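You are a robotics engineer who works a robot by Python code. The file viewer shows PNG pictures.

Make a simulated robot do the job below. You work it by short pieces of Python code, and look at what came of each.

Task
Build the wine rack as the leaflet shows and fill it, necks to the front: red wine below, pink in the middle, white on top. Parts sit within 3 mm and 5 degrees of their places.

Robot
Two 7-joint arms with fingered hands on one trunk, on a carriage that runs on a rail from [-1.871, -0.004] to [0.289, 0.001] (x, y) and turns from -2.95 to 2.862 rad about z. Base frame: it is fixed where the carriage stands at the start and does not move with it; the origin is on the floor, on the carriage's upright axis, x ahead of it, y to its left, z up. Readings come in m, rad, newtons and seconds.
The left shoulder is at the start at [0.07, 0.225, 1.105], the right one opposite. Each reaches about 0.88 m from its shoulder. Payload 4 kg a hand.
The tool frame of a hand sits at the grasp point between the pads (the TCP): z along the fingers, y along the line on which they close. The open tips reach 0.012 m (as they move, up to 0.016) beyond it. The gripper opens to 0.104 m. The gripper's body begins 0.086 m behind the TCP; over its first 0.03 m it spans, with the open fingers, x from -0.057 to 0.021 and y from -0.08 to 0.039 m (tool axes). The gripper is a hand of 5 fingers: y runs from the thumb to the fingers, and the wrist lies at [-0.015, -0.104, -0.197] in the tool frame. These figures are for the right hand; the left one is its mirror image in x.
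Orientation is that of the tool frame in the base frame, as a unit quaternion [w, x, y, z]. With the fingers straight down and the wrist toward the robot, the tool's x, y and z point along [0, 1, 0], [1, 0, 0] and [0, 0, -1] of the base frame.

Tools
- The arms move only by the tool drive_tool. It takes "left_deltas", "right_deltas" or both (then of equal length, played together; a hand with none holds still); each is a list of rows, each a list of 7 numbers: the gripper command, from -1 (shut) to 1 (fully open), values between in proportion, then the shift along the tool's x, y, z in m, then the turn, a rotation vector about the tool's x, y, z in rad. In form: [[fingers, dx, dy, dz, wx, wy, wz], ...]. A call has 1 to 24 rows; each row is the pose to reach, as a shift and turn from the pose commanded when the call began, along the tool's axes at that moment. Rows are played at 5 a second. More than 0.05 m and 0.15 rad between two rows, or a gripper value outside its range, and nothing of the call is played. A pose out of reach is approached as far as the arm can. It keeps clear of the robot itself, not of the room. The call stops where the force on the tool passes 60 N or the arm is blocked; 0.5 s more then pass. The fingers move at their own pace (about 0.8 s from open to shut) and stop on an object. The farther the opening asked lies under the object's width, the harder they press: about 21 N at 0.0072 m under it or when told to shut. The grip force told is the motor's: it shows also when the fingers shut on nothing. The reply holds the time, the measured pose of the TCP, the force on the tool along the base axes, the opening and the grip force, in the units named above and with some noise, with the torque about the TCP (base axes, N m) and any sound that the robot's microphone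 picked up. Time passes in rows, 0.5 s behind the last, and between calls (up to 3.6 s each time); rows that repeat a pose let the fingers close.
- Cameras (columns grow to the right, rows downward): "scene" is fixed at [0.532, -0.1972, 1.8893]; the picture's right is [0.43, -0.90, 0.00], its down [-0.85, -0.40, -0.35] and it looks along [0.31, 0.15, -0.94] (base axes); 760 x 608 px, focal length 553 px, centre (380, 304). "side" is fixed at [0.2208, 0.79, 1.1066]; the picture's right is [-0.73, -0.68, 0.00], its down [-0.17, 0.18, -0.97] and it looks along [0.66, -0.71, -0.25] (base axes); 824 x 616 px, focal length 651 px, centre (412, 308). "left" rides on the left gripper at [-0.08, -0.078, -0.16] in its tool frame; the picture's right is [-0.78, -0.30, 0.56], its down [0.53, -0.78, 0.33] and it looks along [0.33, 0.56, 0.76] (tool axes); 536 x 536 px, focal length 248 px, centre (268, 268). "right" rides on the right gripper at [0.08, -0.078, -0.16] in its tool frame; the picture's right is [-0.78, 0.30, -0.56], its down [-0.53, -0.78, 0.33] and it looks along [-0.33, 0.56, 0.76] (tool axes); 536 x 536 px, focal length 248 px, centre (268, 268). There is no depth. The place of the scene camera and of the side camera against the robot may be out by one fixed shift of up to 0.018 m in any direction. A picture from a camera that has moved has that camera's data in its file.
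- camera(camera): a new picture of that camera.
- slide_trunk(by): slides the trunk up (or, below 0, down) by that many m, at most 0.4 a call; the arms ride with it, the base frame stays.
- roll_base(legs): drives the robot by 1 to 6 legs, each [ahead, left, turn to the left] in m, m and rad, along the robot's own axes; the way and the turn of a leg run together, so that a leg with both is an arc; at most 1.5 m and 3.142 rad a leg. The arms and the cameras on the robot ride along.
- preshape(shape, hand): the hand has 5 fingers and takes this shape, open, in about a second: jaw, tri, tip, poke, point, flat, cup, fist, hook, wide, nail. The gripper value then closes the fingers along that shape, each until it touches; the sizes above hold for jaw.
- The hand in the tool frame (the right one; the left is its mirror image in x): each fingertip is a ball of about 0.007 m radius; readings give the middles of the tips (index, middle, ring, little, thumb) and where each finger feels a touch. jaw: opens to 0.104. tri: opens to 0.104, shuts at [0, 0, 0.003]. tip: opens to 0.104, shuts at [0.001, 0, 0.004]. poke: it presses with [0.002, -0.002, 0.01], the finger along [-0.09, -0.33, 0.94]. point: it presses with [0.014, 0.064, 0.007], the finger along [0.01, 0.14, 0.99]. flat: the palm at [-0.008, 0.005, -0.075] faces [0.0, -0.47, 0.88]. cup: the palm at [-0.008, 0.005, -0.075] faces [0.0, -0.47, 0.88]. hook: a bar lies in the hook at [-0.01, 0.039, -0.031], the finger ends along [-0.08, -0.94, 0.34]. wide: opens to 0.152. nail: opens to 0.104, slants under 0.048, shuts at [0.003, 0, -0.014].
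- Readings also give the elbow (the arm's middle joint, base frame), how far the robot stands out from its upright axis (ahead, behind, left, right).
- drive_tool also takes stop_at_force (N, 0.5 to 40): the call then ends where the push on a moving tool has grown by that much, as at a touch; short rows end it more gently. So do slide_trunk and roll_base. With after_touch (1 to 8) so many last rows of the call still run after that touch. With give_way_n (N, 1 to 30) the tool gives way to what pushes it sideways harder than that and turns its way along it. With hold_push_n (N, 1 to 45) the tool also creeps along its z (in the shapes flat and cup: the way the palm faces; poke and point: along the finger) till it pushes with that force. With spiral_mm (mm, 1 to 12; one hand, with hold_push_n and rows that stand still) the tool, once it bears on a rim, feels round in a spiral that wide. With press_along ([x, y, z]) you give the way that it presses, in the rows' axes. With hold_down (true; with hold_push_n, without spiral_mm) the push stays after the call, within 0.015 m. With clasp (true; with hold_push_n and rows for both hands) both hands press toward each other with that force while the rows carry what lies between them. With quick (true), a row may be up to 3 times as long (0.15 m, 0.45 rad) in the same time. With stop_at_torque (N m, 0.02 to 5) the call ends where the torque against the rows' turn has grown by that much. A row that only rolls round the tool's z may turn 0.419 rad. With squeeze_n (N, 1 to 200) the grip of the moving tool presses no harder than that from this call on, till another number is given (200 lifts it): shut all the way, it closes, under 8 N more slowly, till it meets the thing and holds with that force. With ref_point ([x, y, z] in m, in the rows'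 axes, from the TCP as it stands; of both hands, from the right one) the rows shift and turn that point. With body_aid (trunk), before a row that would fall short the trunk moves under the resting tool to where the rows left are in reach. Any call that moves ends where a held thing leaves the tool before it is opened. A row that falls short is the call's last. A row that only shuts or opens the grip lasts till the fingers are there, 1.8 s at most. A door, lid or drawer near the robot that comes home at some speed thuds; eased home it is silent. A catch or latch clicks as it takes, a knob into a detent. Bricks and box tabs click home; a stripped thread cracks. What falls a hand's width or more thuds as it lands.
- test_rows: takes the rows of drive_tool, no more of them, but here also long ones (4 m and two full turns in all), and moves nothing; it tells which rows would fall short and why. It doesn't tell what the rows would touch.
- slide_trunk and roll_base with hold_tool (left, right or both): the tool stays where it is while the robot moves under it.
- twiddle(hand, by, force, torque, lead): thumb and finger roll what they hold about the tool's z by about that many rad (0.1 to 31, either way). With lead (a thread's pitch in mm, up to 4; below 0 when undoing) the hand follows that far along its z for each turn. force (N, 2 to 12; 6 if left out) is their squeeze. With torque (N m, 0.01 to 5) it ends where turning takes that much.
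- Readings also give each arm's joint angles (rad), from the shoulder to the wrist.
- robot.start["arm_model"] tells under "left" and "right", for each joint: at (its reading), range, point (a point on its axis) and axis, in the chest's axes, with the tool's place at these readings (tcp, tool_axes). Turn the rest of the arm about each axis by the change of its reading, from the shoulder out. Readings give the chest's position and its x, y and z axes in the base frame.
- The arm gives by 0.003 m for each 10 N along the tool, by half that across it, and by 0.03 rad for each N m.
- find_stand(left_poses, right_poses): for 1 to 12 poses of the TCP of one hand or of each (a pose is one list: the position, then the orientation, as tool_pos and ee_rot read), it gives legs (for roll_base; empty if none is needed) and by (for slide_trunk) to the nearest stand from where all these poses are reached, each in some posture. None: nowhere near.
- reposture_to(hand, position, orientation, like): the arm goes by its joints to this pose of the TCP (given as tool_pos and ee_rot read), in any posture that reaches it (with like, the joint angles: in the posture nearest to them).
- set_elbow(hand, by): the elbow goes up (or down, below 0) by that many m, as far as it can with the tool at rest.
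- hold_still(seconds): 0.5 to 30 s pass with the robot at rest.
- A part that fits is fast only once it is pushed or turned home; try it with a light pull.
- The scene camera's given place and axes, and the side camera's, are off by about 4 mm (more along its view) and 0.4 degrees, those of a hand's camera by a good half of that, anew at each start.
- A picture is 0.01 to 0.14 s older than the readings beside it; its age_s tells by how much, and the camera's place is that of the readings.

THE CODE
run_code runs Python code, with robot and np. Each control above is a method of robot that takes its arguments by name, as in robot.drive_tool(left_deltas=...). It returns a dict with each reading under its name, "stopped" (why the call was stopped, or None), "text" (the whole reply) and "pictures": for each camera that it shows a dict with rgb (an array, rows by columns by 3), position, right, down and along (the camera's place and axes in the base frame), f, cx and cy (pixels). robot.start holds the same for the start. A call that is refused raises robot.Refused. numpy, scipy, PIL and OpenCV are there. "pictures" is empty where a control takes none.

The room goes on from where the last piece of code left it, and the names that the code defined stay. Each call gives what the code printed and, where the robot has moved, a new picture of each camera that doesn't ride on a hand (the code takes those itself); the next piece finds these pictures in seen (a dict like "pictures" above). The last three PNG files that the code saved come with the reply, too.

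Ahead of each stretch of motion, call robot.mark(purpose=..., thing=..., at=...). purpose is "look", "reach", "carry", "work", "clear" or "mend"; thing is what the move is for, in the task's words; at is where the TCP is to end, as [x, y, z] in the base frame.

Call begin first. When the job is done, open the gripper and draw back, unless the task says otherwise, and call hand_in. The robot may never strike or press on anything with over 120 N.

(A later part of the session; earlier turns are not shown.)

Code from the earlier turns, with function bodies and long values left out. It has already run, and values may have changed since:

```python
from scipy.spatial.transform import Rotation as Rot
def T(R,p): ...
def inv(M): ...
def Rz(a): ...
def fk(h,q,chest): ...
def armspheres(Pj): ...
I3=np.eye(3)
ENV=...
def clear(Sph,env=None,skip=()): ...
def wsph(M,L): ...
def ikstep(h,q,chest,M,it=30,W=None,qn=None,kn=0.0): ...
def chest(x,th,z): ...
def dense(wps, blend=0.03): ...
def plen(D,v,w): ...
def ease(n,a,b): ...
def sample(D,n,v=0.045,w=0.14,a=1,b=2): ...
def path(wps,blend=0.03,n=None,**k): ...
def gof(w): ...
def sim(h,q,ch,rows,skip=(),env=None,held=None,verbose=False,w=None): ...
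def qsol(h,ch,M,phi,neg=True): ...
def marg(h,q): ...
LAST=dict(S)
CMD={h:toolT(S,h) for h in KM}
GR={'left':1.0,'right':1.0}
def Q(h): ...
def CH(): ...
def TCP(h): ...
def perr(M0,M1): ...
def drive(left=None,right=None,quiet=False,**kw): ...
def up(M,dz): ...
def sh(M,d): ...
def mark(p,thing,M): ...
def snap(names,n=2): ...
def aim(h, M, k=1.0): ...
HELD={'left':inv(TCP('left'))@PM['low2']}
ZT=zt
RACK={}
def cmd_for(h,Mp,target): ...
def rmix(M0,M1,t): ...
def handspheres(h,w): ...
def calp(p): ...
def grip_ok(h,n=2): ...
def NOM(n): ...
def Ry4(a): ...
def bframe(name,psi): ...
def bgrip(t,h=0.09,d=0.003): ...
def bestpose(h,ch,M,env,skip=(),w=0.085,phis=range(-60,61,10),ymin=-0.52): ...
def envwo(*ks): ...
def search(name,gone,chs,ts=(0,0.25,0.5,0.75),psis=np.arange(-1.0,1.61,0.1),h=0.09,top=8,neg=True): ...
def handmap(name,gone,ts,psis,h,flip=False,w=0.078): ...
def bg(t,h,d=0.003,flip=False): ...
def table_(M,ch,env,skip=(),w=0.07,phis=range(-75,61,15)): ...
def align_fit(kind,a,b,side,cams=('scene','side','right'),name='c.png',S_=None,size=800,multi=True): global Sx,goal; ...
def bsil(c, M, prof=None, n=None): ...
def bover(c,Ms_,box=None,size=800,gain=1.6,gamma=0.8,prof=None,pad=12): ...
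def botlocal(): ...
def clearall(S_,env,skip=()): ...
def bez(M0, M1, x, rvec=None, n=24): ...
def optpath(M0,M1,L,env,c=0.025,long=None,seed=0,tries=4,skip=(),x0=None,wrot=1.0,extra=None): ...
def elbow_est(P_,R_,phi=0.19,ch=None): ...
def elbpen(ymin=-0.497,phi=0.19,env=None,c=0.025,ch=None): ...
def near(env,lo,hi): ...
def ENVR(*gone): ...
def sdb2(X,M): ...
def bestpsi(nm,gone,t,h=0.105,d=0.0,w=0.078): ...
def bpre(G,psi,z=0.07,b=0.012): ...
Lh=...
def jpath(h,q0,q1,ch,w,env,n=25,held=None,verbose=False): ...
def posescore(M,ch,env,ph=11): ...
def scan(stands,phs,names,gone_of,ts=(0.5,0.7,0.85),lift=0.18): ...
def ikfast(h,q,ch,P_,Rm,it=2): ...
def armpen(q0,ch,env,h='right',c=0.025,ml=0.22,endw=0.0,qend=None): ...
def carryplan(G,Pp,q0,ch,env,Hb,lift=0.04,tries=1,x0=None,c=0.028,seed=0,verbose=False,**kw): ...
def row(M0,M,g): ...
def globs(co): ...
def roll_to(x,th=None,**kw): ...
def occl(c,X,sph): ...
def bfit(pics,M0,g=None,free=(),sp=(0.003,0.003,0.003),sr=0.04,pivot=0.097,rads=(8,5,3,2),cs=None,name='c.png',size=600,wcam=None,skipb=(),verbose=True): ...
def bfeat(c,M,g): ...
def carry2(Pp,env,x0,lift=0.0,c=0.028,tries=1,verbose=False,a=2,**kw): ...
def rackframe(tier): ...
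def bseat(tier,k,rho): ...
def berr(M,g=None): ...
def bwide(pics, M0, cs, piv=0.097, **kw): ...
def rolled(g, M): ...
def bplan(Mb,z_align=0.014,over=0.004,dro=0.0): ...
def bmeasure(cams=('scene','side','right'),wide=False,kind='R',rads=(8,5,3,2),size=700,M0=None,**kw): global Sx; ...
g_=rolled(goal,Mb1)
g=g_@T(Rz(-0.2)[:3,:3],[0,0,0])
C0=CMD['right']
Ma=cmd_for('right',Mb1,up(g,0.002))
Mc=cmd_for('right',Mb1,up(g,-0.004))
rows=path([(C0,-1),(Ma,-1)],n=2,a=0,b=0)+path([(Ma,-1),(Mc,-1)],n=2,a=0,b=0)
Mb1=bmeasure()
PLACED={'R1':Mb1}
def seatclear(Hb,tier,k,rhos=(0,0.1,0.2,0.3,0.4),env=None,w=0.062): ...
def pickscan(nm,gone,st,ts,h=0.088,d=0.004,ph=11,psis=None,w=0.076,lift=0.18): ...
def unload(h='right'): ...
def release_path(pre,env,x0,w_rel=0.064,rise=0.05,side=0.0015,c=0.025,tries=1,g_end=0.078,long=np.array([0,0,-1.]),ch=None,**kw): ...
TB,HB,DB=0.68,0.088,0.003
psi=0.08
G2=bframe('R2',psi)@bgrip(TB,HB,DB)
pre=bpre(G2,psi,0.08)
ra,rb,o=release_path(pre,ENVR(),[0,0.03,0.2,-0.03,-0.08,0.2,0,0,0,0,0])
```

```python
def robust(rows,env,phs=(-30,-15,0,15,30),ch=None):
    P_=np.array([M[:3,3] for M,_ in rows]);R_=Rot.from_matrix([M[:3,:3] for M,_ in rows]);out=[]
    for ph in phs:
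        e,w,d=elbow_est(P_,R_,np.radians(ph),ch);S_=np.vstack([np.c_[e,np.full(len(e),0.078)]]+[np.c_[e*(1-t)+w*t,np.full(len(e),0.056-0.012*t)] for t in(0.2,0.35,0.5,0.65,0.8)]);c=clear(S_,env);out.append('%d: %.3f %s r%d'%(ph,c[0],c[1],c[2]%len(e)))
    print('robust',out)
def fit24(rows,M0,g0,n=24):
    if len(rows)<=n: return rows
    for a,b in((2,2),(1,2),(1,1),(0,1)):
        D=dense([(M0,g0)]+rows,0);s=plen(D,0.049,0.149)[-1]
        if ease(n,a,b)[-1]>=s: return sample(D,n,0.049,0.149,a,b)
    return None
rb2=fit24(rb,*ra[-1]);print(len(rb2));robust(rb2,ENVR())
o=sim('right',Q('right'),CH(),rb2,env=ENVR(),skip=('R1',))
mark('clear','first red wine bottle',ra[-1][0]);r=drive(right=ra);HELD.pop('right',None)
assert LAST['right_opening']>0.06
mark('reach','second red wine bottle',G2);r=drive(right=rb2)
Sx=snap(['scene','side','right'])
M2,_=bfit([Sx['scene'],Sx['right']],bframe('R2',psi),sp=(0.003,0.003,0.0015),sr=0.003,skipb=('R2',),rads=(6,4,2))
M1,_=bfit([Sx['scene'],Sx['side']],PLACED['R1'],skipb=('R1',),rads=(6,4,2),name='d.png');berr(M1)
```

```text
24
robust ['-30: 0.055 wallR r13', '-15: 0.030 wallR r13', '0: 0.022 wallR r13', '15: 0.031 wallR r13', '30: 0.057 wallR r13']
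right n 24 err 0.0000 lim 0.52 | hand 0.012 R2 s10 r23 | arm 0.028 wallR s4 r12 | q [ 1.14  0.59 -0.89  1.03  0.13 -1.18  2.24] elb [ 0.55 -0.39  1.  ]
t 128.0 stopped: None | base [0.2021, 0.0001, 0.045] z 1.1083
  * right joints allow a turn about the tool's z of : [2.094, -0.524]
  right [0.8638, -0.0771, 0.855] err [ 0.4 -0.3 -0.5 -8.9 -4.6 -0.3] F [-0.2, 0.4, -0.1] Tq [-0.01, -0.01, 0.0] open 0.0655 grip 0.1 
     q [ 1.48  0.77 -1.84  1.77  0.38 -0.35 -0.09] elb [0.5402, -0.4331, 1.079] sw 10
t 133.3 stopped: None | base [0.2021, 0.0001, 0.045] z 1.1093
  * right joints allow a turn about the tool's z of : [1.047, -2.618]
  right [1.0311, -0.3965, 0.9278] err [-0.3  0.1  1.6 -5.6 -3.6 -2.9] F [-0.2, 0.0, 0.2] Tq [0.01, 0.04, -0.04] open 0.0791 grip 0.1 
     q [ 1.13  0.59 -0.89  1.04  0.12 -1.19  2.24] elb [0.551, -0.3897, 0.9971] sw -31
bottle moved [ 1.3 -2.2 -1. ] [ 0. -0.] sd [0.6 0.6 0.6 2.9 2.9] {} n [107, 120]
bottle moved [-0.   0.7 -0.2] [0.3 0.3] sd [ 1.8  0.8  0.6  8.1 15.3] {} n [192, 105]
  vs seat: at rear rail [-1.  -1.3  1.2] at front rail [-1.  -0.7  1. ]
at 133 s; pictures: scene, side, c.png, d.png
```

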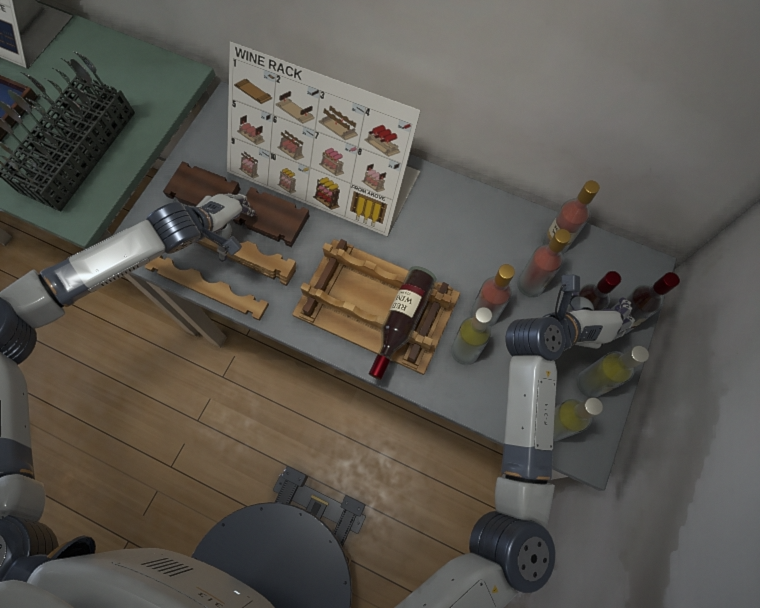

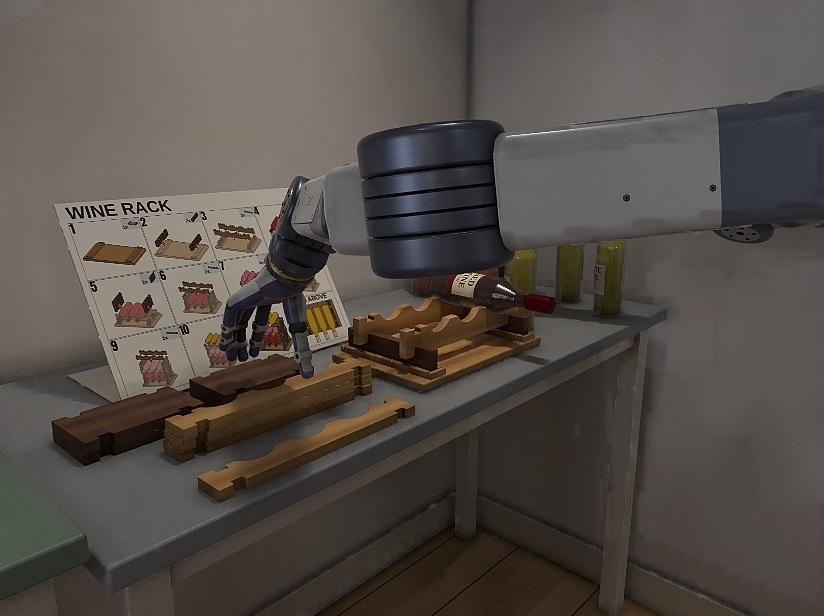

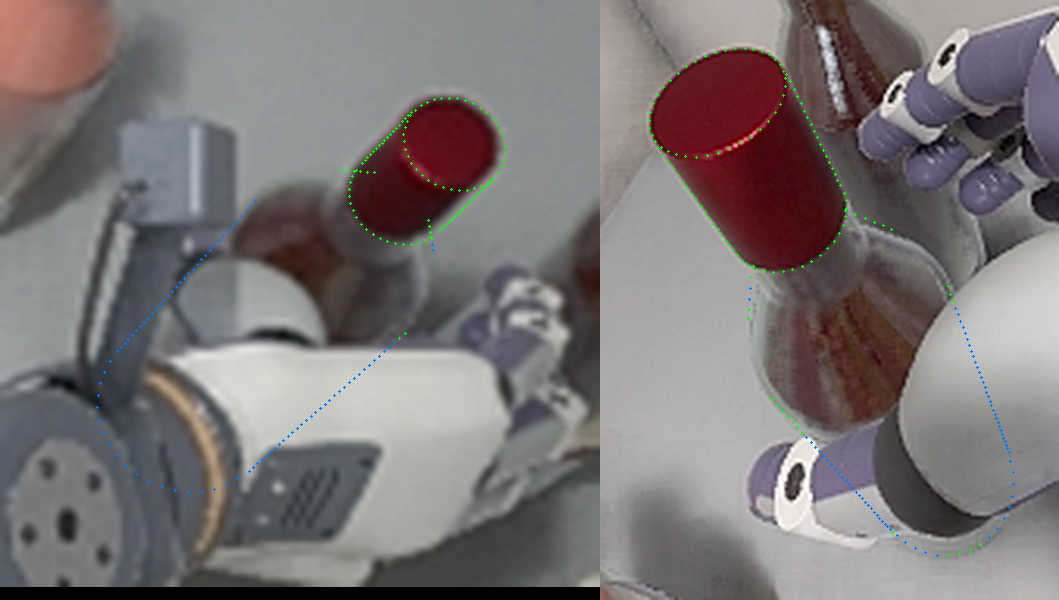

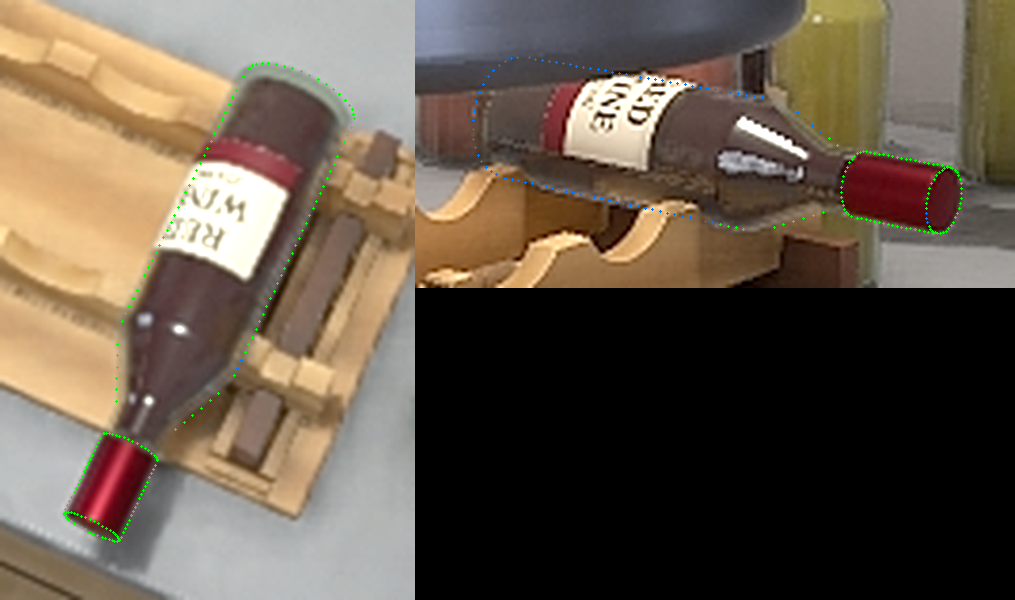

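```python
PLACED['R1']=M1;ENV['R1']=('bottle',M1,None)
def bgrasp(name,Mfit,psi,t,thing,h=None,d=None,side=0.0,w=0.074):
    ENV[name]=('bottle',T(I3,np.r_[Mfit[:2,3],ZT]),None);G=bframe(name,psi)@bgrip(t,HB if h is None else h,DB if d is None else d)@T(I3,[0,side,0]);Gc=aim('right',G,0.7)
    rows=path([(CMD['right'],GR['right']),(Gc,gof(w))],n=5,a=1,b=2)
    o=sim('right',Q('right'),CH(),rows,skip=(name,));cl=min(clear(a[1],None,(name,))[0] for a in o);assert cl>0.005,cl
    mark('reach',thing,G);r=drive(right=rows+[(Gc,-1.0)]*6);print('off',np.round(perr(G,TCP('right')),1),'grip ok',grip_ok('right'))
    global Sx
    Sx=snap(['scene','right']);M,_=bfit(list(Sx.values()),bframe(name,psi),sp=(0.002,0.002,0.0015),sr=0.015,skipb=(name,),rads=(6,4,2),size=500)
    HELD['right']=inv(TCP('right'))@M@T(I3,[0,0,-0.0015]);ENV.pop(name);return r
r=bgrasp('R2',M2,psi,TB,'second red wine bottle')
goal=bseat(0,0,0.27);Pp=up(goal,0.04)@inv(HELD['right'])
rc,oc=carry2(Pp,ENVR(),[-0.03,-0.03,0.2,-0.02,0.0,0.28,0,0,0,0.02,-0.02],lift=0.04,verbose=True);print(len(rc));robust(rc,ENVR())
```

```text
right n 5 err 0.0000 lim 0.67 | hand 0.013 W2 s58 r1 | arm 0.053 W3 s9 r1 | q [ 1.08  0.5  -0.92  0.82  0.05 -1.    2.33] elb [ 0.56 -0.36  0.98]
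t 136.9 stopped: None | base [0.2022, 0.0001, 0.045] z 1.1093
  * left_mean force : [-0.03, -0.17, -0.01]
  * right_mean force : [0.62, -0.72, 0.03]
  * right_touch : [[0.0047, 0.0258, 0.0025], [-0.0119, 0.0263, 0.0028], [-0.026, 0.0245, 0.0022], None, [-0.0018, -0.0317, 0.0022]]
  * right joints allow a turn about the tool's z of : [0.698, -1.222]
  right [1.0453, -0.3987, 0.8477] err [ 0.2 -0.9  2.6 -9.7  1.  -0.6] F [0.5, -0.2, -0.3] Tq [-0.1, 0.07, 0.0] open 0.0499 grip 21.1 
     q [ 1.08  0.51 -0.92  0.82  0.05 -1.    2.33] elb [0.5597, -0.3623, 0.9736] sw -30
off [ 0.4 -1.   1.5 -5.8  3.5  1.5] grip ok True
bottle moved [0.3 0.6 0.6] [-0.6  0.3] sd [0.8 1.  0.2 8.4 6.6] {} n [129, 125]
opt cost 1.604 minclear 0.015 [ 0.011 -0.066  0.13   0.095 -0.06   0.329  0.02  -0.041 -0.016  0.031 -0.026]
0 [ 1.045  -0.3978  0.8596] [ 1.09  0.52 -0.91  0.85  0.07 -1.03  2.31] [ 0.5591 -0.3654  0.9804] 0.000 (0.015168926704583835, 'W2', 58) (0.05394706186948763, 'W3', 8)
1 [ 1.0438 -0.3955  0.8876] [ 1.12  0.55 -0.91  0.92  0.09 -1.07  2.25] [ 0.5584 -0.3739  0.9889] 0.000 (0.015563252876136968, 'W2', 58) (0.052816149648519654, 'W3', 8)
2 [ 1.0392 -0.3873  0.9054] [ 1.12  0.59 -0.95  1.01  0.09 -1.08  2.15] [ 0.553  -0.3866  0.9934] 0.000 (0.0216423440430819, 'W1', 64) (0.055382415810525394, 'W3', 8)
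3 [ 1.0348 -0.3783  0.9218] [ 1.14  0.63 -0.98  1.09  0.1  -1.08  2.05] [ 0.5484 -0.3978  0.9992] 0.000 (0.024442360721675098, 'W1', 64) (0.05915822897979185, 'W3', 9)
4 [ 1.0308 -0.3681  0.9393] [ 1.16  0.66 -1.01  1.16  0.12 -1.08  1.94] [ 0.5451 -0.4074  1.0071] 0.000 (0.030834090558361817, 'W1', 64) (0.06482687764998316, 'W3', 8)
5 [ 1.027  -0.3567  0.9574] [ 1.19  0.69 -1.04  1.21  0.15 -1.06  1.81] [ 0.5428 -0.4155  1.0164] 0.000 (0.03018021278830393, 'P2', 75) (0.07221615220822297, 'W3', 8)
6 [ 1.0234 -0.344   0.9758] [ 1.22  0.72 -1.07  1.26  0.19 -1.05  1.68] [ 0.5415 -0.4219  1.027 ] 0.000 (0.029704483606417132, 'P2', 74) (0.08154810309019636, 'W3', 8)
7 [ 1.0199 -0.3299  0.9939] [ 1.26  0.74 -1.1   1.3   0.24 -1.03  1.55] [ 0.5412 -0.4265  1.0383] 0.000 (0.031059443124271762, 'P2', 73) (0.09264425954355507, 'W3', 8)
8 [ 1.0164 -0.3147  1.0115] [ 1.31  0.75 -1.13  1.33  0.31 -1.    1.4 ] [ 0.5418 -0.4295  1.0502] 0.000 (0.0327806540528182, 'P2', 72) (0.09247915379667256, 'wallR', 4)
9 [ 1.0127 -0.2979  1.0276] [ 1.36  0.75 -1.16  1.36  0.38 -0.98  1.26] [ 0.5432 -0.4308  1.0622] 0.000 (0.033661654512357114, 'P2', 71) (0.09118628298500527, 'wallR', 4)
10 [ 1.0086 -0.28    1.0416] [ 1.41  0.75 -1.19  1.37  0.46 -0.96  1.11] [ 0.5451 -0.4306  1.0738] 0.000 (0.033041444787945004, 'P2', 69) (0.09135436215170818, 'wallR', 4)
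11 [ 1.0041 -0.2612  1.0534] [ 1.45  0.75 -1.21  1.38  0.54 -0.94  0.95] [ 0.5476 -0.4291  1.0851] 0.000 (0.02976854829413264, 'P2', 87) (0.09291369602142015, 'wallR', 4)
12 [ 0.9989 -0.2414  1.0615] [ 1.49  0.74 -1.24  1.39  0.63 -0.92  0.8 ] [ 0.5502 -0.4265  1.095 ] 0.000 (0.027056765361659227, 'P2', 87) (0.09546246057938353, 'wallR', 4)
13 [ 0.993  -0.221   1.0661] [ 1.53  0.73 -1.27  1.39  0.72 -0.9   0.65] [ 0.5531 -0.4231  1.1037] 0.000 (0.03306407824173686, 'P2', 80) (0.09887030309938923, 'wallR', 4)
14 [ 0.9864 -0.2003  1.0674] [ 1.56  0.71 -1.3   1.4   0.8  -0.89  0.51] [ 0.5562 -0.4189  1.111 ] 0.000 (0.033522781570836976, 'P1', 70) (0.10309160784738432, 'wallR', 4)
15 [ 0.9787 -0.1794  1.0639] [ 1.58  0.7  -1.33  1.41  0.88 -0.87  0.36] [ 0.5592 -0.4144  1.116 ] 0.000 (0.029200769942321684, 'P1', 69) (0.10757794695315, 'wallR', 4)
16 [ 0.9703 -0.1584  1.0574] [ 1.59  0.68 -1.35  1.42  0.96 -0.86  0.22] [ 0.5627 -0.4091  1.1198] 0.000 (0.02676619048626711, 'P1', 69) (0.1128749995680672, 'wallR', 4)
17 [ 0.961  -0.1377  1.0465] [ 1.6   0.66 -1.38  1.43  1.02 -0.86  0.09] [ 0.5662 -0.4035  1.1214] 0.000 (0.02762360204174784, 'P1', 81) (0.11847552385389355, 'wallR', 4)
18 [ 0.9509 -0.1171  1.0326] [ 1.6   0.64 -1.4   1.44  1.08 -0.85 -0.04] [ 0.5701 -0.3971  1.1217] 0.000 (0.03306491327676201, 'P1', 82) (0.12485693097423918, 'wallR', 4)
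19 [ 0.94   -0.097   1.0153] [ 1.6   0.61 -1.43  1.45  1.13 -0.85 -0.16] [ 0.5744 -0.39    1.1204] 0.000 (0.04755561424018907, 'P1', 82) (0.13200242014902558, 'wallR', 4)
20 [ 0.9285 -0.0772  0.9952] [ 1.59  0.59 -1.46  1.46  1.16 -0.85 -0.27] [ 0.5789 -0.3818  1.1178] 0.000 (0.06996461722825678, 'P1', 82) (0.1401727669766209, 'wallR', 4)
21 [ 0.9163 -0.0578  0.9722] [ 1.58  0.56 -1.5   1.47  1.19 -0.86 -0.38] [ 0.5838 -0.3725  1.1139] 0.000 (0.060957173729386985, 'R1', 69) (0.14395098364874462, 'W1', 9)
22 [ 0.9036 -0.0388  0.9473] [ 1.57  0.52 -1.53  1.48  1.2  -0.86 -0.48] [ 0.5891 -0.3614  1.1091] 0.000 (0.040266499138877906, 'R1', 69) (0.13948087572117027, 'W1', 9)
23 [ 0.8901 -0.0204  0.9193] [ 1.55  0.48 -1.57  1.49  1.2  -0.86 -0.57] [ 0.5943 -0.3489  1.1029] 0.000 (0.026437057726090007, 'R1', 81) (0.1375954065322352, 'W1', 9)
24 [ 0.8811 -0.0082  0.9006] [ 1.54  0.45 -1.6   1.49  1.2  -0.87 -0.63] [ 0.598  -0.3391  1.0986] 0.000 (0.02437092732801068, 'R1', 81) (0.13896197846292258, 'W1', 9)
25 [ 0.8766 -0.002   0.8913] [ 1.53  0.43 -1.61  1.48  1.2  -0.87 -0.66] [ 0.5998 -0.3337  1.0965] 0.000 (0.023587584586833393, 'R1', 40) (0.14050240123325894, 'W1', 9)
right n 26 err 0.0000 lim 0.69 | hand 0.015 W2 s58 r0 | arm 0.053 W3 s8 r1 | q [ 1.53  0.43 -1.61  1.48  1.2  -0.87 -0.66] elb [ 0.6  -0.33  1.1 ]
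26
robust ['-30: 0.053 W3 r1', '-15: 0.049 W3 r1', '0: 0.047 W3 r0', '15: 0.047 W3 r0', '30: 0.051 W3 r0']
at 137 s; pictures: scene, side, c.png
```

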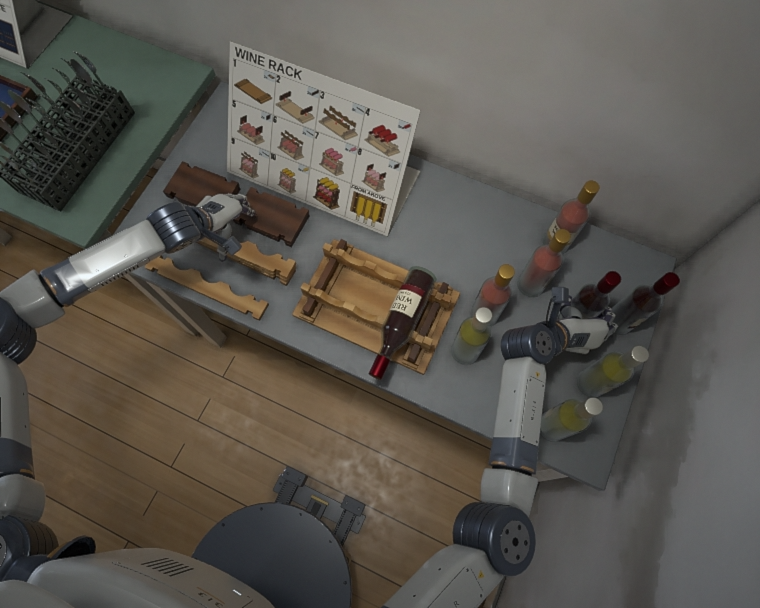

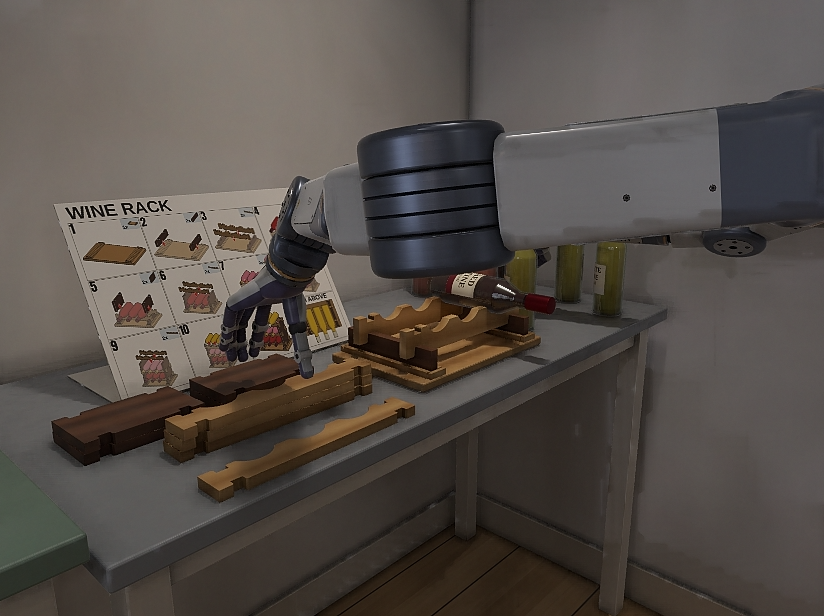

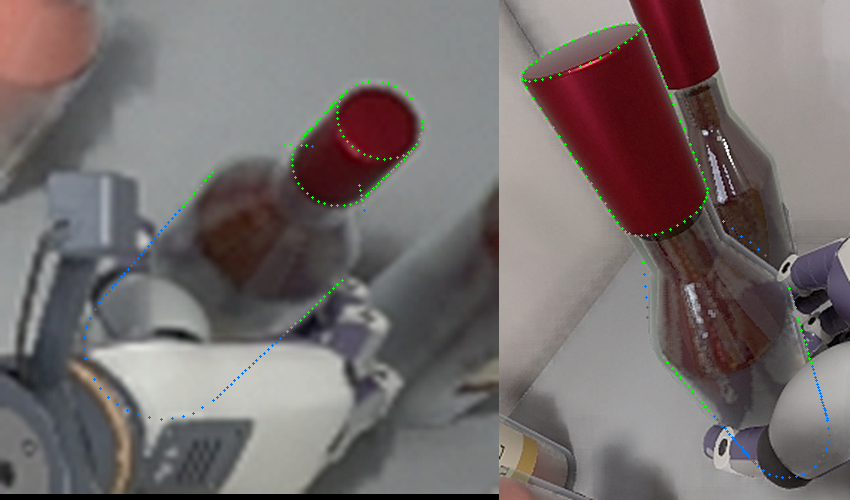

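```python
def run_long(rows,M0,g0,split=3,**kw):
    r2=fit24(rows,M0,g0)
    if r2 is not None and (np.linalg.norm(r2[0][0][:3,3]-M0[:3,3])<0.03): return drive(right=r2,**kw)
    k=max(split,len(rows)-24);r=drive(right=rows[:k],**kw)
    if r['stopped']: return r
    return drive(right=rows[k:],**kw)
r2=fit24(rc,CMD['right'],-1);print(None if r2 is None else [int(np.linalg.norm(a[0][:3,3]-b[0][:3,3])*1000) for a,b in zip([(CMD['right'],0)]+r2,r2)])
mark('carry','second red wine bottle',goal@inv(HELD['right']));r=run_long(rc,CMD['right'],-1)
Mb1=bmeasure(wide=True)
```

```text
[24, 30, 20, 21, 22, 23, 24, 24, 24, 24, 23, 22, 22, 22, 23, 24, 26, 28, 30, 32, 34, 36, 37, 18]
t 142.8 stopped: None | base [0.2021, 0.0001, 0.045] z 1.1101
  * right_touch : [[0.0045, 0.0261, 0.0024], [-0.0107, 0.0268, 0.0032], [-0.0256, 0.0241, 0.0023], None, [-0.0004, -0.0316, 0.0019]]
  * right joints allow a turn about the tool's z of : [3.142, -2.443]
  right [0.8768, -0.0029, 0.8885] err [ 0.2 -0.9 -2.8 -8.2  0.3 -4.7] F [0.3, 0.0, -7.2] Tq [0.0, 0.01, -0.01] open 0.0471 grip 21.3 
     q [ 1.52  0.43 -1.6   1.48  1.19 -0.88 -0.66] elb [0.5988, -0.3332, 1.0938] sw 1
pic shifts [[0.0, -0.1, -0.0], [-0.1, -0.0, 0.4], [-0.7, 1.2, -0.5]]
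coarse 3.08 [ 3. -7.] -0.003
bottle moved [ 0.3 -0.3  5.3] [-1.  -0.3] sd [0.8 0.7 0.2 5.8 6.5] {} n [109, 7, 135]
  change [-0.1 -0.5  2.3  2.  -7.3 -0.1]
  vs seat: at rear rail [-2.8 -5.5 29.1] at front rail [-1.9  1.8 40.4]
at 143 s; pictures: scene, side, c.png
```

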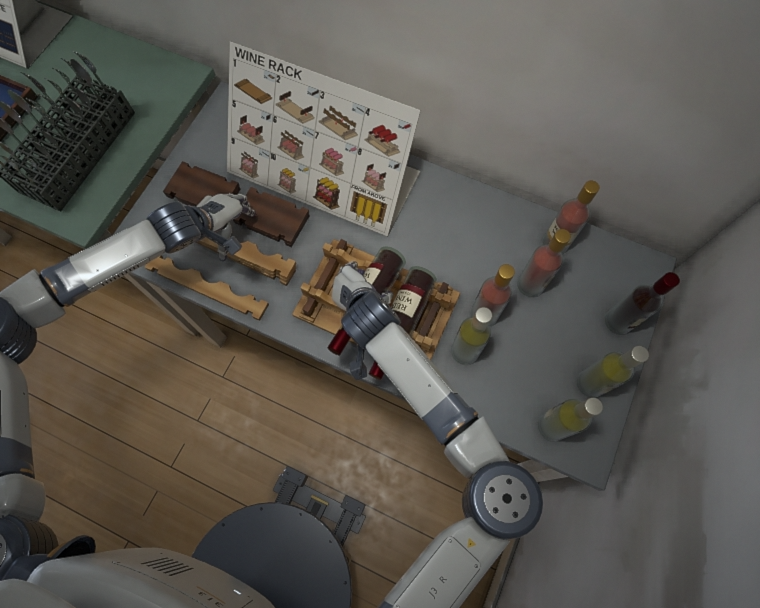

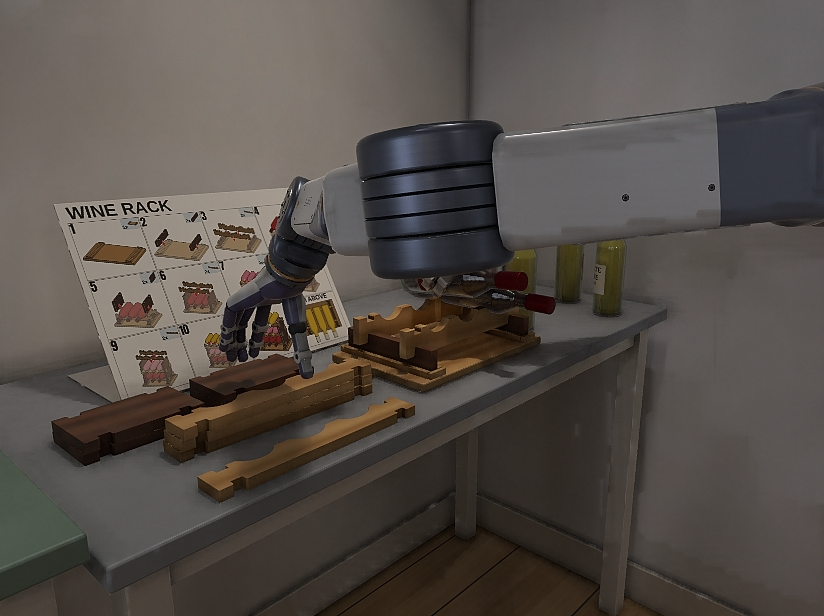

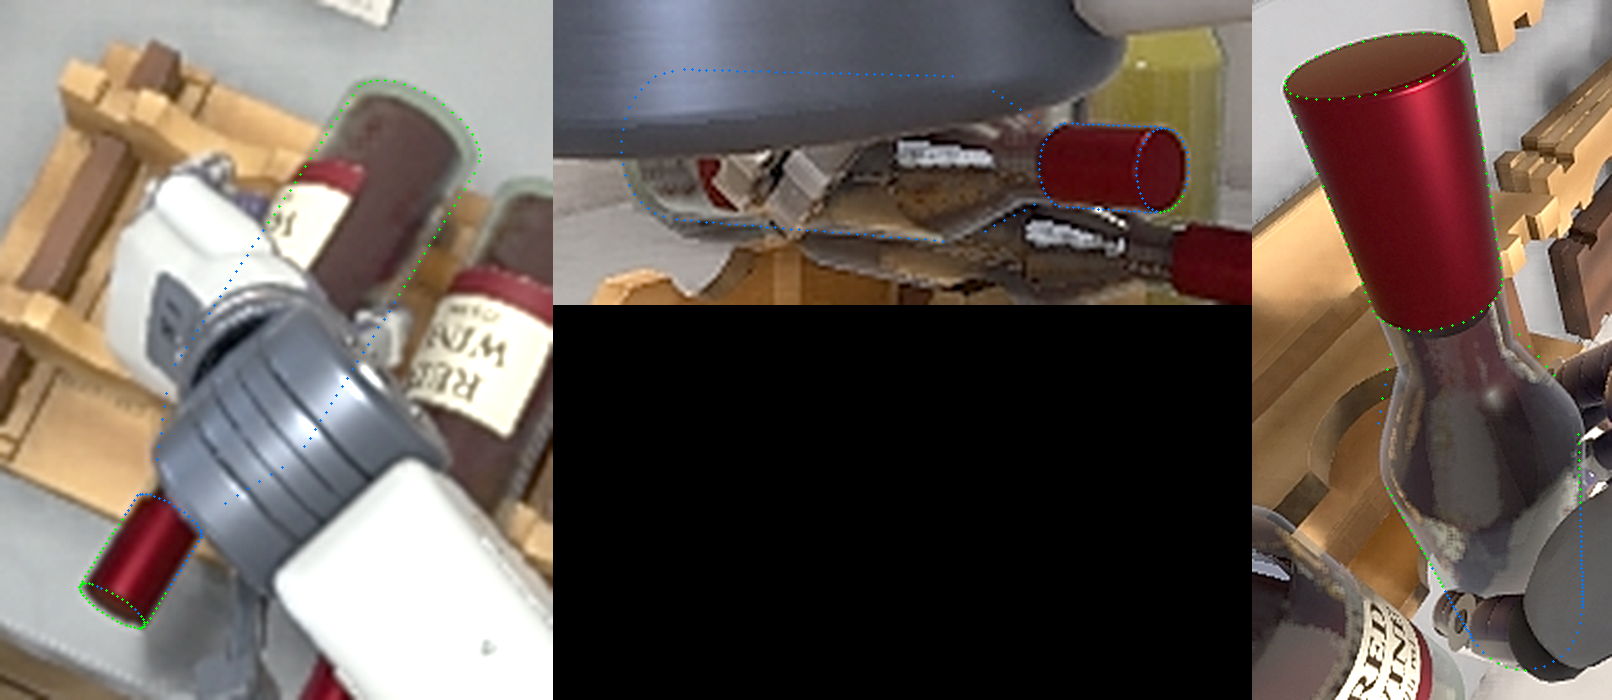

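```python
def bopts(Mb,rhos=(0.1,0.15,0.2,0.25,0.3,0.35,0.4)):
    # roll is measured by the tool's y axis
    g0_=rolled(goal,Mb);out=[];tp=np.array(LAST['right_fingertips']);off=(tp[0,1]+tp[1,1])/4+tp[4,1]/2
    for dro in np.arange(-0.25,0.26,0.05):
        g=g0_@T(Rz(dro)[:3,:3],[0,0,0]);M=g@inv(HELD['right']);Hs=wsph(M@T(I3,[0,off,0]),handspheres('right',0.052));d=clearall(Hs,ENVR());Hs=wsph(M@T(I3,[0,off+0.0015,0]),handspheres('right',0.063));d2=clearall(Hs,ENVR())
        print('dro %.2f rho %.2f | shut f %.1f th %.1f rest %.1f | open f %.1f th %.1f'%(dro,np.arcsin(-M[2,1]),d[:40].min()*1000,d[40:50].min()*1000,d[50:].min()*1000,d2[:40].min()*1000,d2[40:50].min()*1000))
    return off
off=bopts(Mb1);print(off,LAST['right_fingertips'])
```

```text
dro -0.25 rho 0.03 | shut f 12.5 th -2.2 rest 31.3 | open f 12.2 th -4.0
dro -0.20 rho 0.08 | shut f 11.0 th -1.2 rest 34.3 | open f 10.6 th -3.0
dro -0.15 rho 0.13 | shut f 9.6 th -0.1 rest 37.5 | open f 9.1 th -1.7
dro -0.10 rho 0.18 | shut f 8.3 th 1.3 rest 40.7 | open f 7.6 th -0.5
dro -0.05 rho 0.23 | shut f 6.7 th 2.7 rest 44.0 | open f 5.8 th 0.5
dro -0.00 rho 0.28 | shut f 5.0 th 4.1 rest 47.4 | open f 4.0 th 1.3
dro 0.05 rho 0.33 | shut f 3.4 th 5.2 rest 46.4 | open f 2.3 th 2.0
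dro 0.10 rho 0.38 | shut f 1.9 th 6.2 rest 44.9 | open f 0.7 th 2.9
dro 0.15 rho 0.43 | shut f 0.5 th 7.0 rest 43.4 | open f -0.7 th 4.0
dro 0.20 rho 0.48 | shut f -0.9 th 8.0 rest 41.7 | open f -2.4 th 5.2
dro 0.25 rho 0.53 | shut f -2.8 th 9.1 rest 40.0 | open f -4.4 th 6.5
-0.002700000000000001 [[0.0064, 0.0291, 0.0043], [-0.0113, 0.0319, 0.004], [-0.0291, 0.0283, 0.0001], [-0.0431, 0.0405, -0.0117], [0.0007, -0.0359, 0.003]]
at 143 s; pictures: none, as the robot has not moved
```

```python
rows,g_=bplan(Mb1,z_align=0.020,over=0.003,dro=-0.02)
o=sim('right',Q('right'),CH(),rows,w=0.052)
mark('carry','second red wine bottle',g_@inv(HELD['right']))
r=drive(right=rows,stop_at_force=9)
Mb1=bmeasure()
```

```text
hand at seat (0.002822687708263324, 'R1', 40) rows 9
right n 9 err 0.0000 lim 0.85 | hand 0.005 r0F s4 r8 | arm 0.122 R1 s9 r8 | q [ 1.43  0.47 -1.64  1.53  1.01 -0.72 -0.65] elb [ 0.59 -0.35  1.07]
t 145.0 stopped: None | base [0.2021, 0.0001, 0.045] z 1.1086
  * right_touch : [[0.0051, 0.0251, 0.0028], [-0.0119, 0.0276, 0.003], [-0.0258, 0.0243, 0.0026], None, [-0.0018, -0.0314, 0.0021]]
  * right joints allow a turn about the tool's z of : [2.618, -2.967]
  right [0.8786, -0.0012, 0.8526] err [ -0.1   0.    0.7 -11.2  -3.9  -3.9] F [0.6, 0.0, -1.7] Tq [0.01, -0.07, -0.08] open 0.0475 grip 21.1 
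     q [ 1.45  0.47 -1.65  1.53  1.   -0.73 -0.63] elb [0.5941, -0.3457, 1.07] sw 1
pic shifts [[0.1, -0.1, -0.1], [-0.0, -0.1, 0.4], [-1.6, -0.1, 0.3]]
bottle moved [ 0.9  1.5 -0.4] [-0.8 -0.3] sd [0.7 0.7 0.2 5.9 6.4] {} n [89, 92, 135]
  change [ 0.9  1.5 -0.4 -0.8 -0.3  0. ]
  vs seat: at rear rail [-0.2  0.1 -0.4] at front rail [-0.2 -1.3  0.1]
at 145 s; pictures: scene, side, c.png
```

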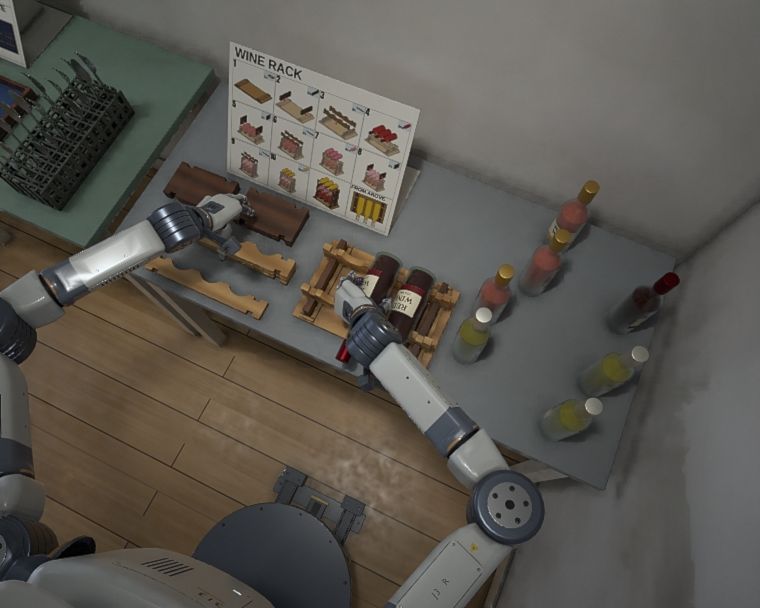

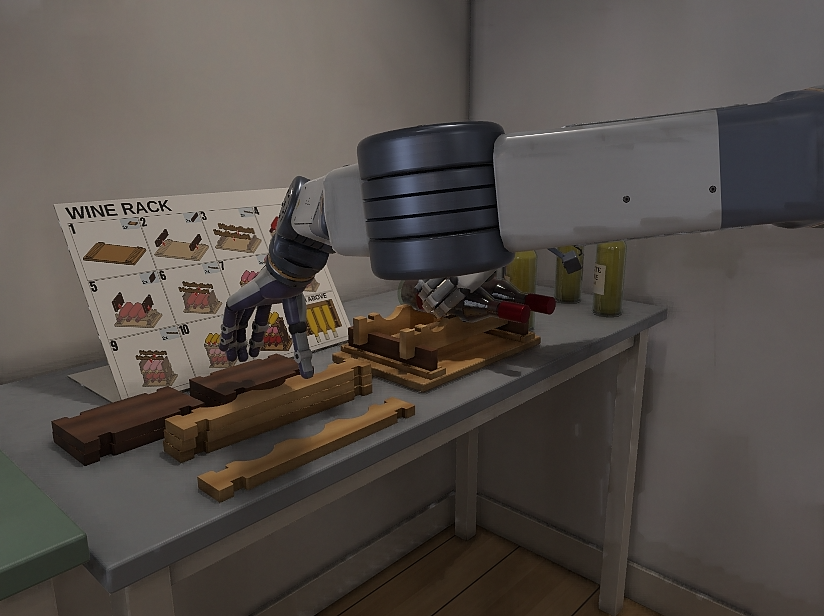

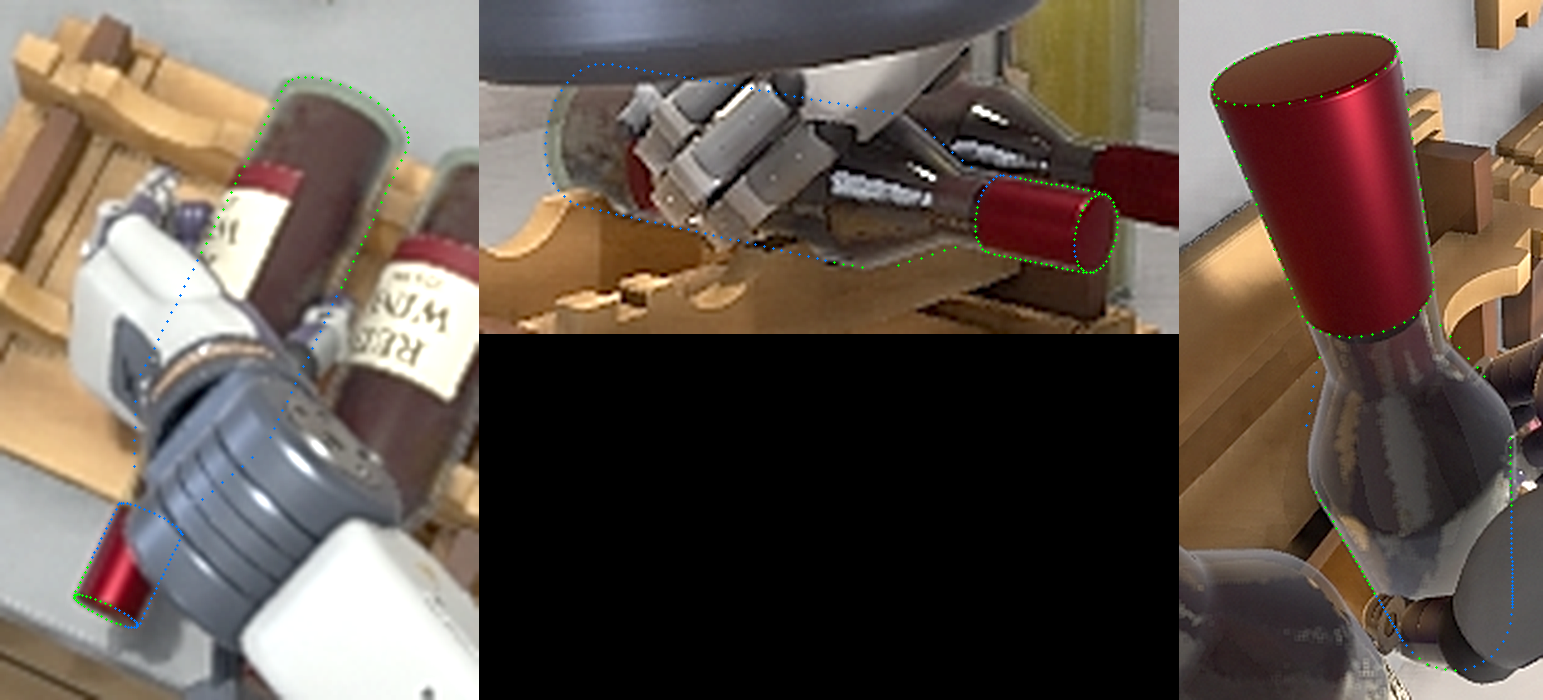

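```python
PLACED['R2']=Mb1;ENV['R2']=('bottle',Mb1,None)
dB=np.array([0.287-LAST['robot x, y, heading'][0],0,0]);ch2=sh(CH(),dB)
TB=0.75;psi=-0.40;G3=bframe('R3',psi)@bgrip(TB,HB,DB);pre=bpre(G3,psi,0.08)
def two_leg(pre,ch_new,x0,side,kfrac=None,w_rel=0.063,long=np.array([0,0,-1.]),c=0.026):
    # rise and turn at this stand, ride with the carriage/trunk, finish at the new stand
    X=ch_new@inv(CH());R0=TCP('right');R1=R0@T(I3,[0,side,0]);d=-R0[:3,2]*0.5+np.array([0,0,0.6]);d/=np.linalg.norm(d);R2=sh(R1,d*0.05);env=ENVR();g=gof(w_rel);ge=gof(0.078)
    q2,_=ikstep('right',Q('right'),CH(),R2);e0={k:v for k,v in env.items() if k not in RACK and k not in PLACED}
    full=optpath(X@R2,pre,Lh,e0,c=c,long=long,tries=1,x0=x0,extra=armpen(q2,ch_new,e0));k=int(np.argmax([M[2,3] for M in full])) if kfrac is None else int(kfrac*13);Mi=full[k]
    ride=np.vstack([wsph(T(rmix(inv(X)@Mi,Mi,u),(inv(X)@Mi)[:3,3]*(1-u)+Mi[:3,3]*u),handspheres('right',0.078)) for u in np.linspace(0,1,6)]);print('k',k,Mi[:3,3],'ride',clear(ride))
    A_=optpath(R2,inv(X)@Mi,Lh,env,c=c,long=long,tries=1,x0=[0,0,0.05,0,0,0.05,0,0,0,0,0],extra=armpen(q2,CH(),env))
    ra=[(R1,g)]*2;rb=path([(R1,g)]+[(M,g+(ge-g)*min(1,i/8)) for i,M in enumerate(A_)],blend=0.025,a=2,b=2,w=0.148);rc=path([(M,ge) for M in full[k:]],blend=0.02,a=2,b=2,w=0.148)
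    o=sim('right',Q('right'),CH(),ra+rb,env=env);print([int(clearall(a[1][:69],env).min()*1000) for a in o]);robust(rb,env)
    o2=sim('right',o[-1][0],ch_new,rc,env=env);print([int(clearall(a[1][:69],env).min()*1000) for a in o2]);robust(rc,env,ch=ch_new)
    return ra,rb,rc,Mi,o2
ra,rb,rc,Mi,o2=two_leg(pre,ch2,[-0.03,0.1,0.15,-0.12,-0.03,0.24,0,0,0,0.03,0],off+0.0013)
og=sim('right',o2[-1][0],ch2,path([(pre,gof(0.078)),(G3,gof(0.074))],n=5),skip=('R3',))
print('left ride',clear(np.vstack([wsph(sh(TCP('left'),dB*u),handspheres('left',0.104)) for u in np.linspace(0,1.08,8)])))
```

```text
opt cost 1.763 minclear 0.011 [-0.001  0.002  0.168 -0.113  0.031  0.154  0.005 -0.026 -0.007  0.112 -0.027]
k 7 [ 0.9687 -0.2475  1.0335] ride (0.010118747984577982, 'W1', 178)
opt cost 0.884 minclear 0.017 [ 0.012  0.044  0.048 -0.021 -0.065  0.037  0.001  0.027  0.006  0.022 -0.024]
right n 18 err 0.0000 lim 0.52 | hand 0.001 R2 s40 r0 | arm 0.068 wallR s4 r15 | q [ 1.37  0.83 -1.21  1.88  0.3  -1.48  1.06] elb [ 0.53 -0.45  1.07]
[1, 1, 1, 8, 22, 34, 49, 66, 82, 68, 53, 40, 31, 27, 27, 27, 25, 24]
robust ['-30: 0.097 wallR r13', '-15: 0.071 wallR r13', '0: 0.062 wallR r13', '15: 0.070 wallR r13', '30: 0.096 wallR r13']
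right n 15 err 0.0000 lim 0.29 | hand 0.012 R3 s10 r14 | arm 0.031 W3 s7 r14 | q [ 1.21  0.52 -0.84  0.82  0.   -1.49  2.4 ] elb [ 0.66 -0.37  1.01]
[27, 30, 36, 42, 51, 56, 45, 35, 29, 23, 20, 15, 14, 13, 12]
robust ['-30: 0.030 W3 r14', '-15: 0.033 W3 r14', '0: 0.042 W3 r14', '15: 0.054 W3 r14', '30: 0.068 W3 r14']
right n 5 err 0.0000 lim 0.50 | hand 0.017 W2 s58 r1 | arm 0.027 W3 s7 r1 | q [ 1.17  0.43 -0.87  0.56 -0.04 -1.28  2.5 ] elb [ 0.66 -0.34  1.  ]
left ride (0.023263063886399638, 'r2_3', 178)
at 145 s; pictures: none, as the robot has not moved
```

```python
def two_leg2(pre,ch_new,Mi,side,w_rel=0.063,long=np.array([0,0,-1.]),c=0.026,xa=None,xb=None,R0=None,rise=0.05):
    X=ch_new@inv(CH());R0=TCP('right') if R0 is None else R0;R1=R0@T(I3,[0,side,0]);d=-R0[:3,2]*0.5+np.array([0,0,0.6]);d/=np.linalg.norm(d);R2=sh(R1,d*rise);env=ENVR();g=gof(w_rel);ge=gof(0.078)
    q2,_=ikstep('right',Q('right'),CH(),R2)
    for k in range(30):
        ride=np.vstack([wsph(T(rmix(inv(X)@Mi,Mi,u),(inv(X)@Mi)[:3,3]*(1-u)+Mi[:3,3]*u),handspheres('right',0.078)) for u in np.linspace(0,1.08,7)[:-1].clip(0,1)])
        if clear(ride)[0]>0.03: break
        Mi=up(Mi,0.005)
    print(Mi[:3,3],'ride',clear(ride))
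    A_=optpath(R2,inv(X)@Mi,Lh,env,c=c,long=long,tries=1,x0=xa or [0,0,0.05,0,0,0.05,0,0,0,0,0],extra=armpen(q2,CH(),env))
    ra=[(R1,g)]*2;rb=path([(R1,g)]+[(M,g+(ge-g)*min(1,i/8)) for i,M in enumerate(A_)],blend=0.025,a=2,b=2,w=0.148)
    o=sim('right',Q('right'),CH(),ra+rb,env=env);print([int(clearall(a[1][:69],env).min()*1000) for a in o]);robust(rb,env)
    B_=optpath(Mi,pre,Lh,env,c=c,tries=1,x0=xb or [0,0,0.02,-0.02,0,0.04,0,0,0,0,0],extra=armpen(o[-1][0],ch_new,env));rc=path([(M,ge) for M in B_],blend=0.02,a=2,b=2,w=0.148)
    o2=sim('right',o[-1][0],ch_new,rc,env=env);print([int(clearall(a[1][:69],env).min()*1000) for a in o2]);robust(rc,env,ch=ch_new)
    return ra,rb,rc,Mi,o2
ra,rb,rc,Mi,o2=two_leg2(pre,ch2,Mi,off+0.0013)
og=sim('right',o2[-1][0],ch2,path([(pre,gof(0.078)),(G3,gof(0.074))],n=5),skip=('R3',))
```

```text
[ 0.9687 -0.2475  1.0585] ride (0.030806986684991627, 'W1', 178)
opt cost 0.885 minclear 0.017 [ 0.002  0.017  0.075  0.012 -0.007  0.032  0.013  0.004  0.01   0.014 -0.01 ]
right n 18 err 0.0000 lim 0.50 | hand 0.001 R2 s40 r0 | arm 0.073 wallR s4 r17 | q [ 1.41  0.83 -1.19  1.87  0.34 -1.5   1.02] elb [ 0.53 -0.45  1.08]
[1, 1, 1, 8, 25, 43, 64, 86, 81, 66, 51, 39, 30, 26, 26, 31, 36, 39]
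robust ['-30: 0.100 wallR r15', '-15: 0.074 wallR r15', '0: 0.065 wallR r15', '15: 0.073 wallR r15', '30: 0.098 wallR r15']
opt cost 0.887 minclear 0.011 [-0.     0.034  0.007 -0.099  0.12   0.077 -0.016 -0.052 -0.029  0.024  0.033]
right n 15 err 0.0000 lim 0.27 | hand 0.012 R3 s10 r14 | arm 0.031 W3 s7 r14 | q [ 1.21  0.52 -0.85  0.82  0.   -1.49  2.4 ] elb [ 0.66 -0.37  1.01]
[36, 30, 28, 30, 34, 40, 49, 51, 41, 33, 24, 20, 13, 12, 12]
robust ['-30: 0.030 W3 r14', '-15: 0.033 W3 r14', '0: 0.042 W3 r14', '15: 0.054 W3 r14', '30: 0.068 W3 r14']
right n 5 err 0.0000 lim 0.50 | hand 0.017 W2 s58 r1 | arm 0.027 W3 s7 r1 | q [ 1.17  0.43 -0.88  0.56 -0.04 -1.28  2.5 ] elb [ 0.66 -0.34  1.  ]
at 145 s; pictures: none, as the robot has not moved
```

```python
mark('clear','second red wine bottle',ra[-1][0]);r=drive(right=ra);HELD.pop('right',None)
assert LAST['right_opening']>0.06
mark('reach','third red wine bottle',G3);r=drive(right=rb);assert not r['stopped']
r=roll_to(0.287,0.04)
print(np.round(perr(Mi,CMD['right']),1),np.round(perr(ch2,CH()),1));assert np.abs(perr(Mi,CMD['right'])[:3]).max()<12
o=sim('right',Q('right'),CH(),rc,env=ENVR())
r=drive(right=rc)
Sx=snap(['scene','side','right'])
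M2,_=bfit([Sx['scene'],Sx['right']],bframe('R3',psi),sp=(0.003,0.003,0.0015),sr=0.003,skipb=('R3',),rads=(6,4,2))
for k,n in((-1,'R1'),(0,'R2')):
    M1,_=bfit([Sx['scene'],Sx['side']],PLACED[n],skipb=(n,),rads=(6,4,2),name=None);berr(M1,bseat(0,k,0));PLACED[n]=M1;ENV[n]=('bottle',M1,None)
```

```text
t 145.8 stopped: None | base [0.2021, 0.0001, 0.045] z 1.1085
  * right_touch : [None, None, None, None, [0.0005, -0.0428, 0.0037]]
  * right joints allow a turn about the tool's z of : [2.618, -2.967]
  right [0.8789, -0.0009, 0.8518] err [ 0.2  1.7 -1.2 -5.1 -1.6  2.3] F [-0.7, 2.5, -0.1] Tq [-0.06, 0.01, 0.03] open 0.0626 grip 0.1 
     q [ 1.45  0.47 -1.65  1.54  0.99 -0.74 -0.63] elb [0.5941, -0.3457, 1.07] sw 2
t 150.1 stopped: None | base [0.2021, 0.0001, 0.045] z 1.1062
  * right joints allow a turn about the tool's z of : [1.92, -3.84]
  right [0.8835, -0.2451, 1.0585] err [-0.3  2.4 -0.  -8.9  2.  -0.3] F [-0.1, 0.4, 0.6] Tq [-0.02, -0.01, -0.03] open 0.0783 grip 0.0 
     q [ 1.42  0.82 -1.2   1.87  0.34 -1.52  1.01] elb [0.5285, -0.4477, 1.0749] sw -14
t 151.8 stopped: None | base [0.2824, 0.0009, 0.038] z 1.1062
  left [0.9766, 0.3244, 0.8328] err [-3.9  0.4  1.2  5.7 -2.8  5.7] F [0.8, -0.5, -0.3] Tq [0.01, -0.03, 0.02] open 0.1019 grip 0.1 
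     q [ 1.43  0.81 -1.57  1.33  1.1  -0.91  0.68] elb [0.5837, 0.4681, 1.0701] sw 1
  right [0.9651, -0.2481, 1.058] err [-0.3  2.4 -0.  -8.9  2.  -0.3] F [-0.7, 0.2, 0.2] Tq [0.02, 0.04, 0.02] open 0.0783 grip 0.1 
     q [ 1.42  0.82 -1.2   1.87  0.34 -1.52  1.01] elb [0.6122, -0.4486, 1.0789] sw -14
[-3.3 -3.  -0.5 -0.4  1.1 -3.3] [-1.8 -0.7 -2.4  0.  -0.3 -6. ]
right n 15 err 0.0000 lim 0.27 | hand 0.012 R3 s10 r14 | arm 0.032 W3 s7 r13 | q [ 1.22  0.51 -0.85  0.79 -0.   -1.48  2.39] elb [ 0.66 -0.36  1.01]
t 155.3 stopped: None | base [0.2825, 0.0009, 0.038] z 1.1061
  * right joints allow a turn about the tool's z of : [0.524, -3.665]
  right [1.0721, -0.4849, 0.9297] err [-1.5  0.5  3.5 -4.7 -1.4 -3.7] F [-0.4, -0.1, -0.5] Tq [-0.02, 0.02, 0.0] open 0.0783 grip 0.1 
     q [ 1.21  0.51 -0.81  0.82 -0.03 -1.49  2.38] elb [0.6573, -0.3642, 1.0094] sw -37
bottle moved [ 0.6 -0.6 -0.1] [-0. -0.] sd [0.5 0.5 0.6 2.8 2.9] {} n [111, 117]
bottle moved [-0.4  0.4 -0. ] [0.1 0.3] sd [1.  0.8 0.6 7.6 8.6] {} n [193, 126]
  vs seat: at rear rail [-1.  -1.9  1.2] at front rail [-1.  -1.   0.5]
bottle moved [-1.  -0.   0.1] [0.9 0.2] sd [0.7 0.7 0.6 6.8 7.1] {} n [196, 163]
  vs seat: at rear rail [-0.3 -0.7  1. ] at front rail [-0.3 -0.6  0.8]
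at 155 s; pictures: scene, side, c.png
```

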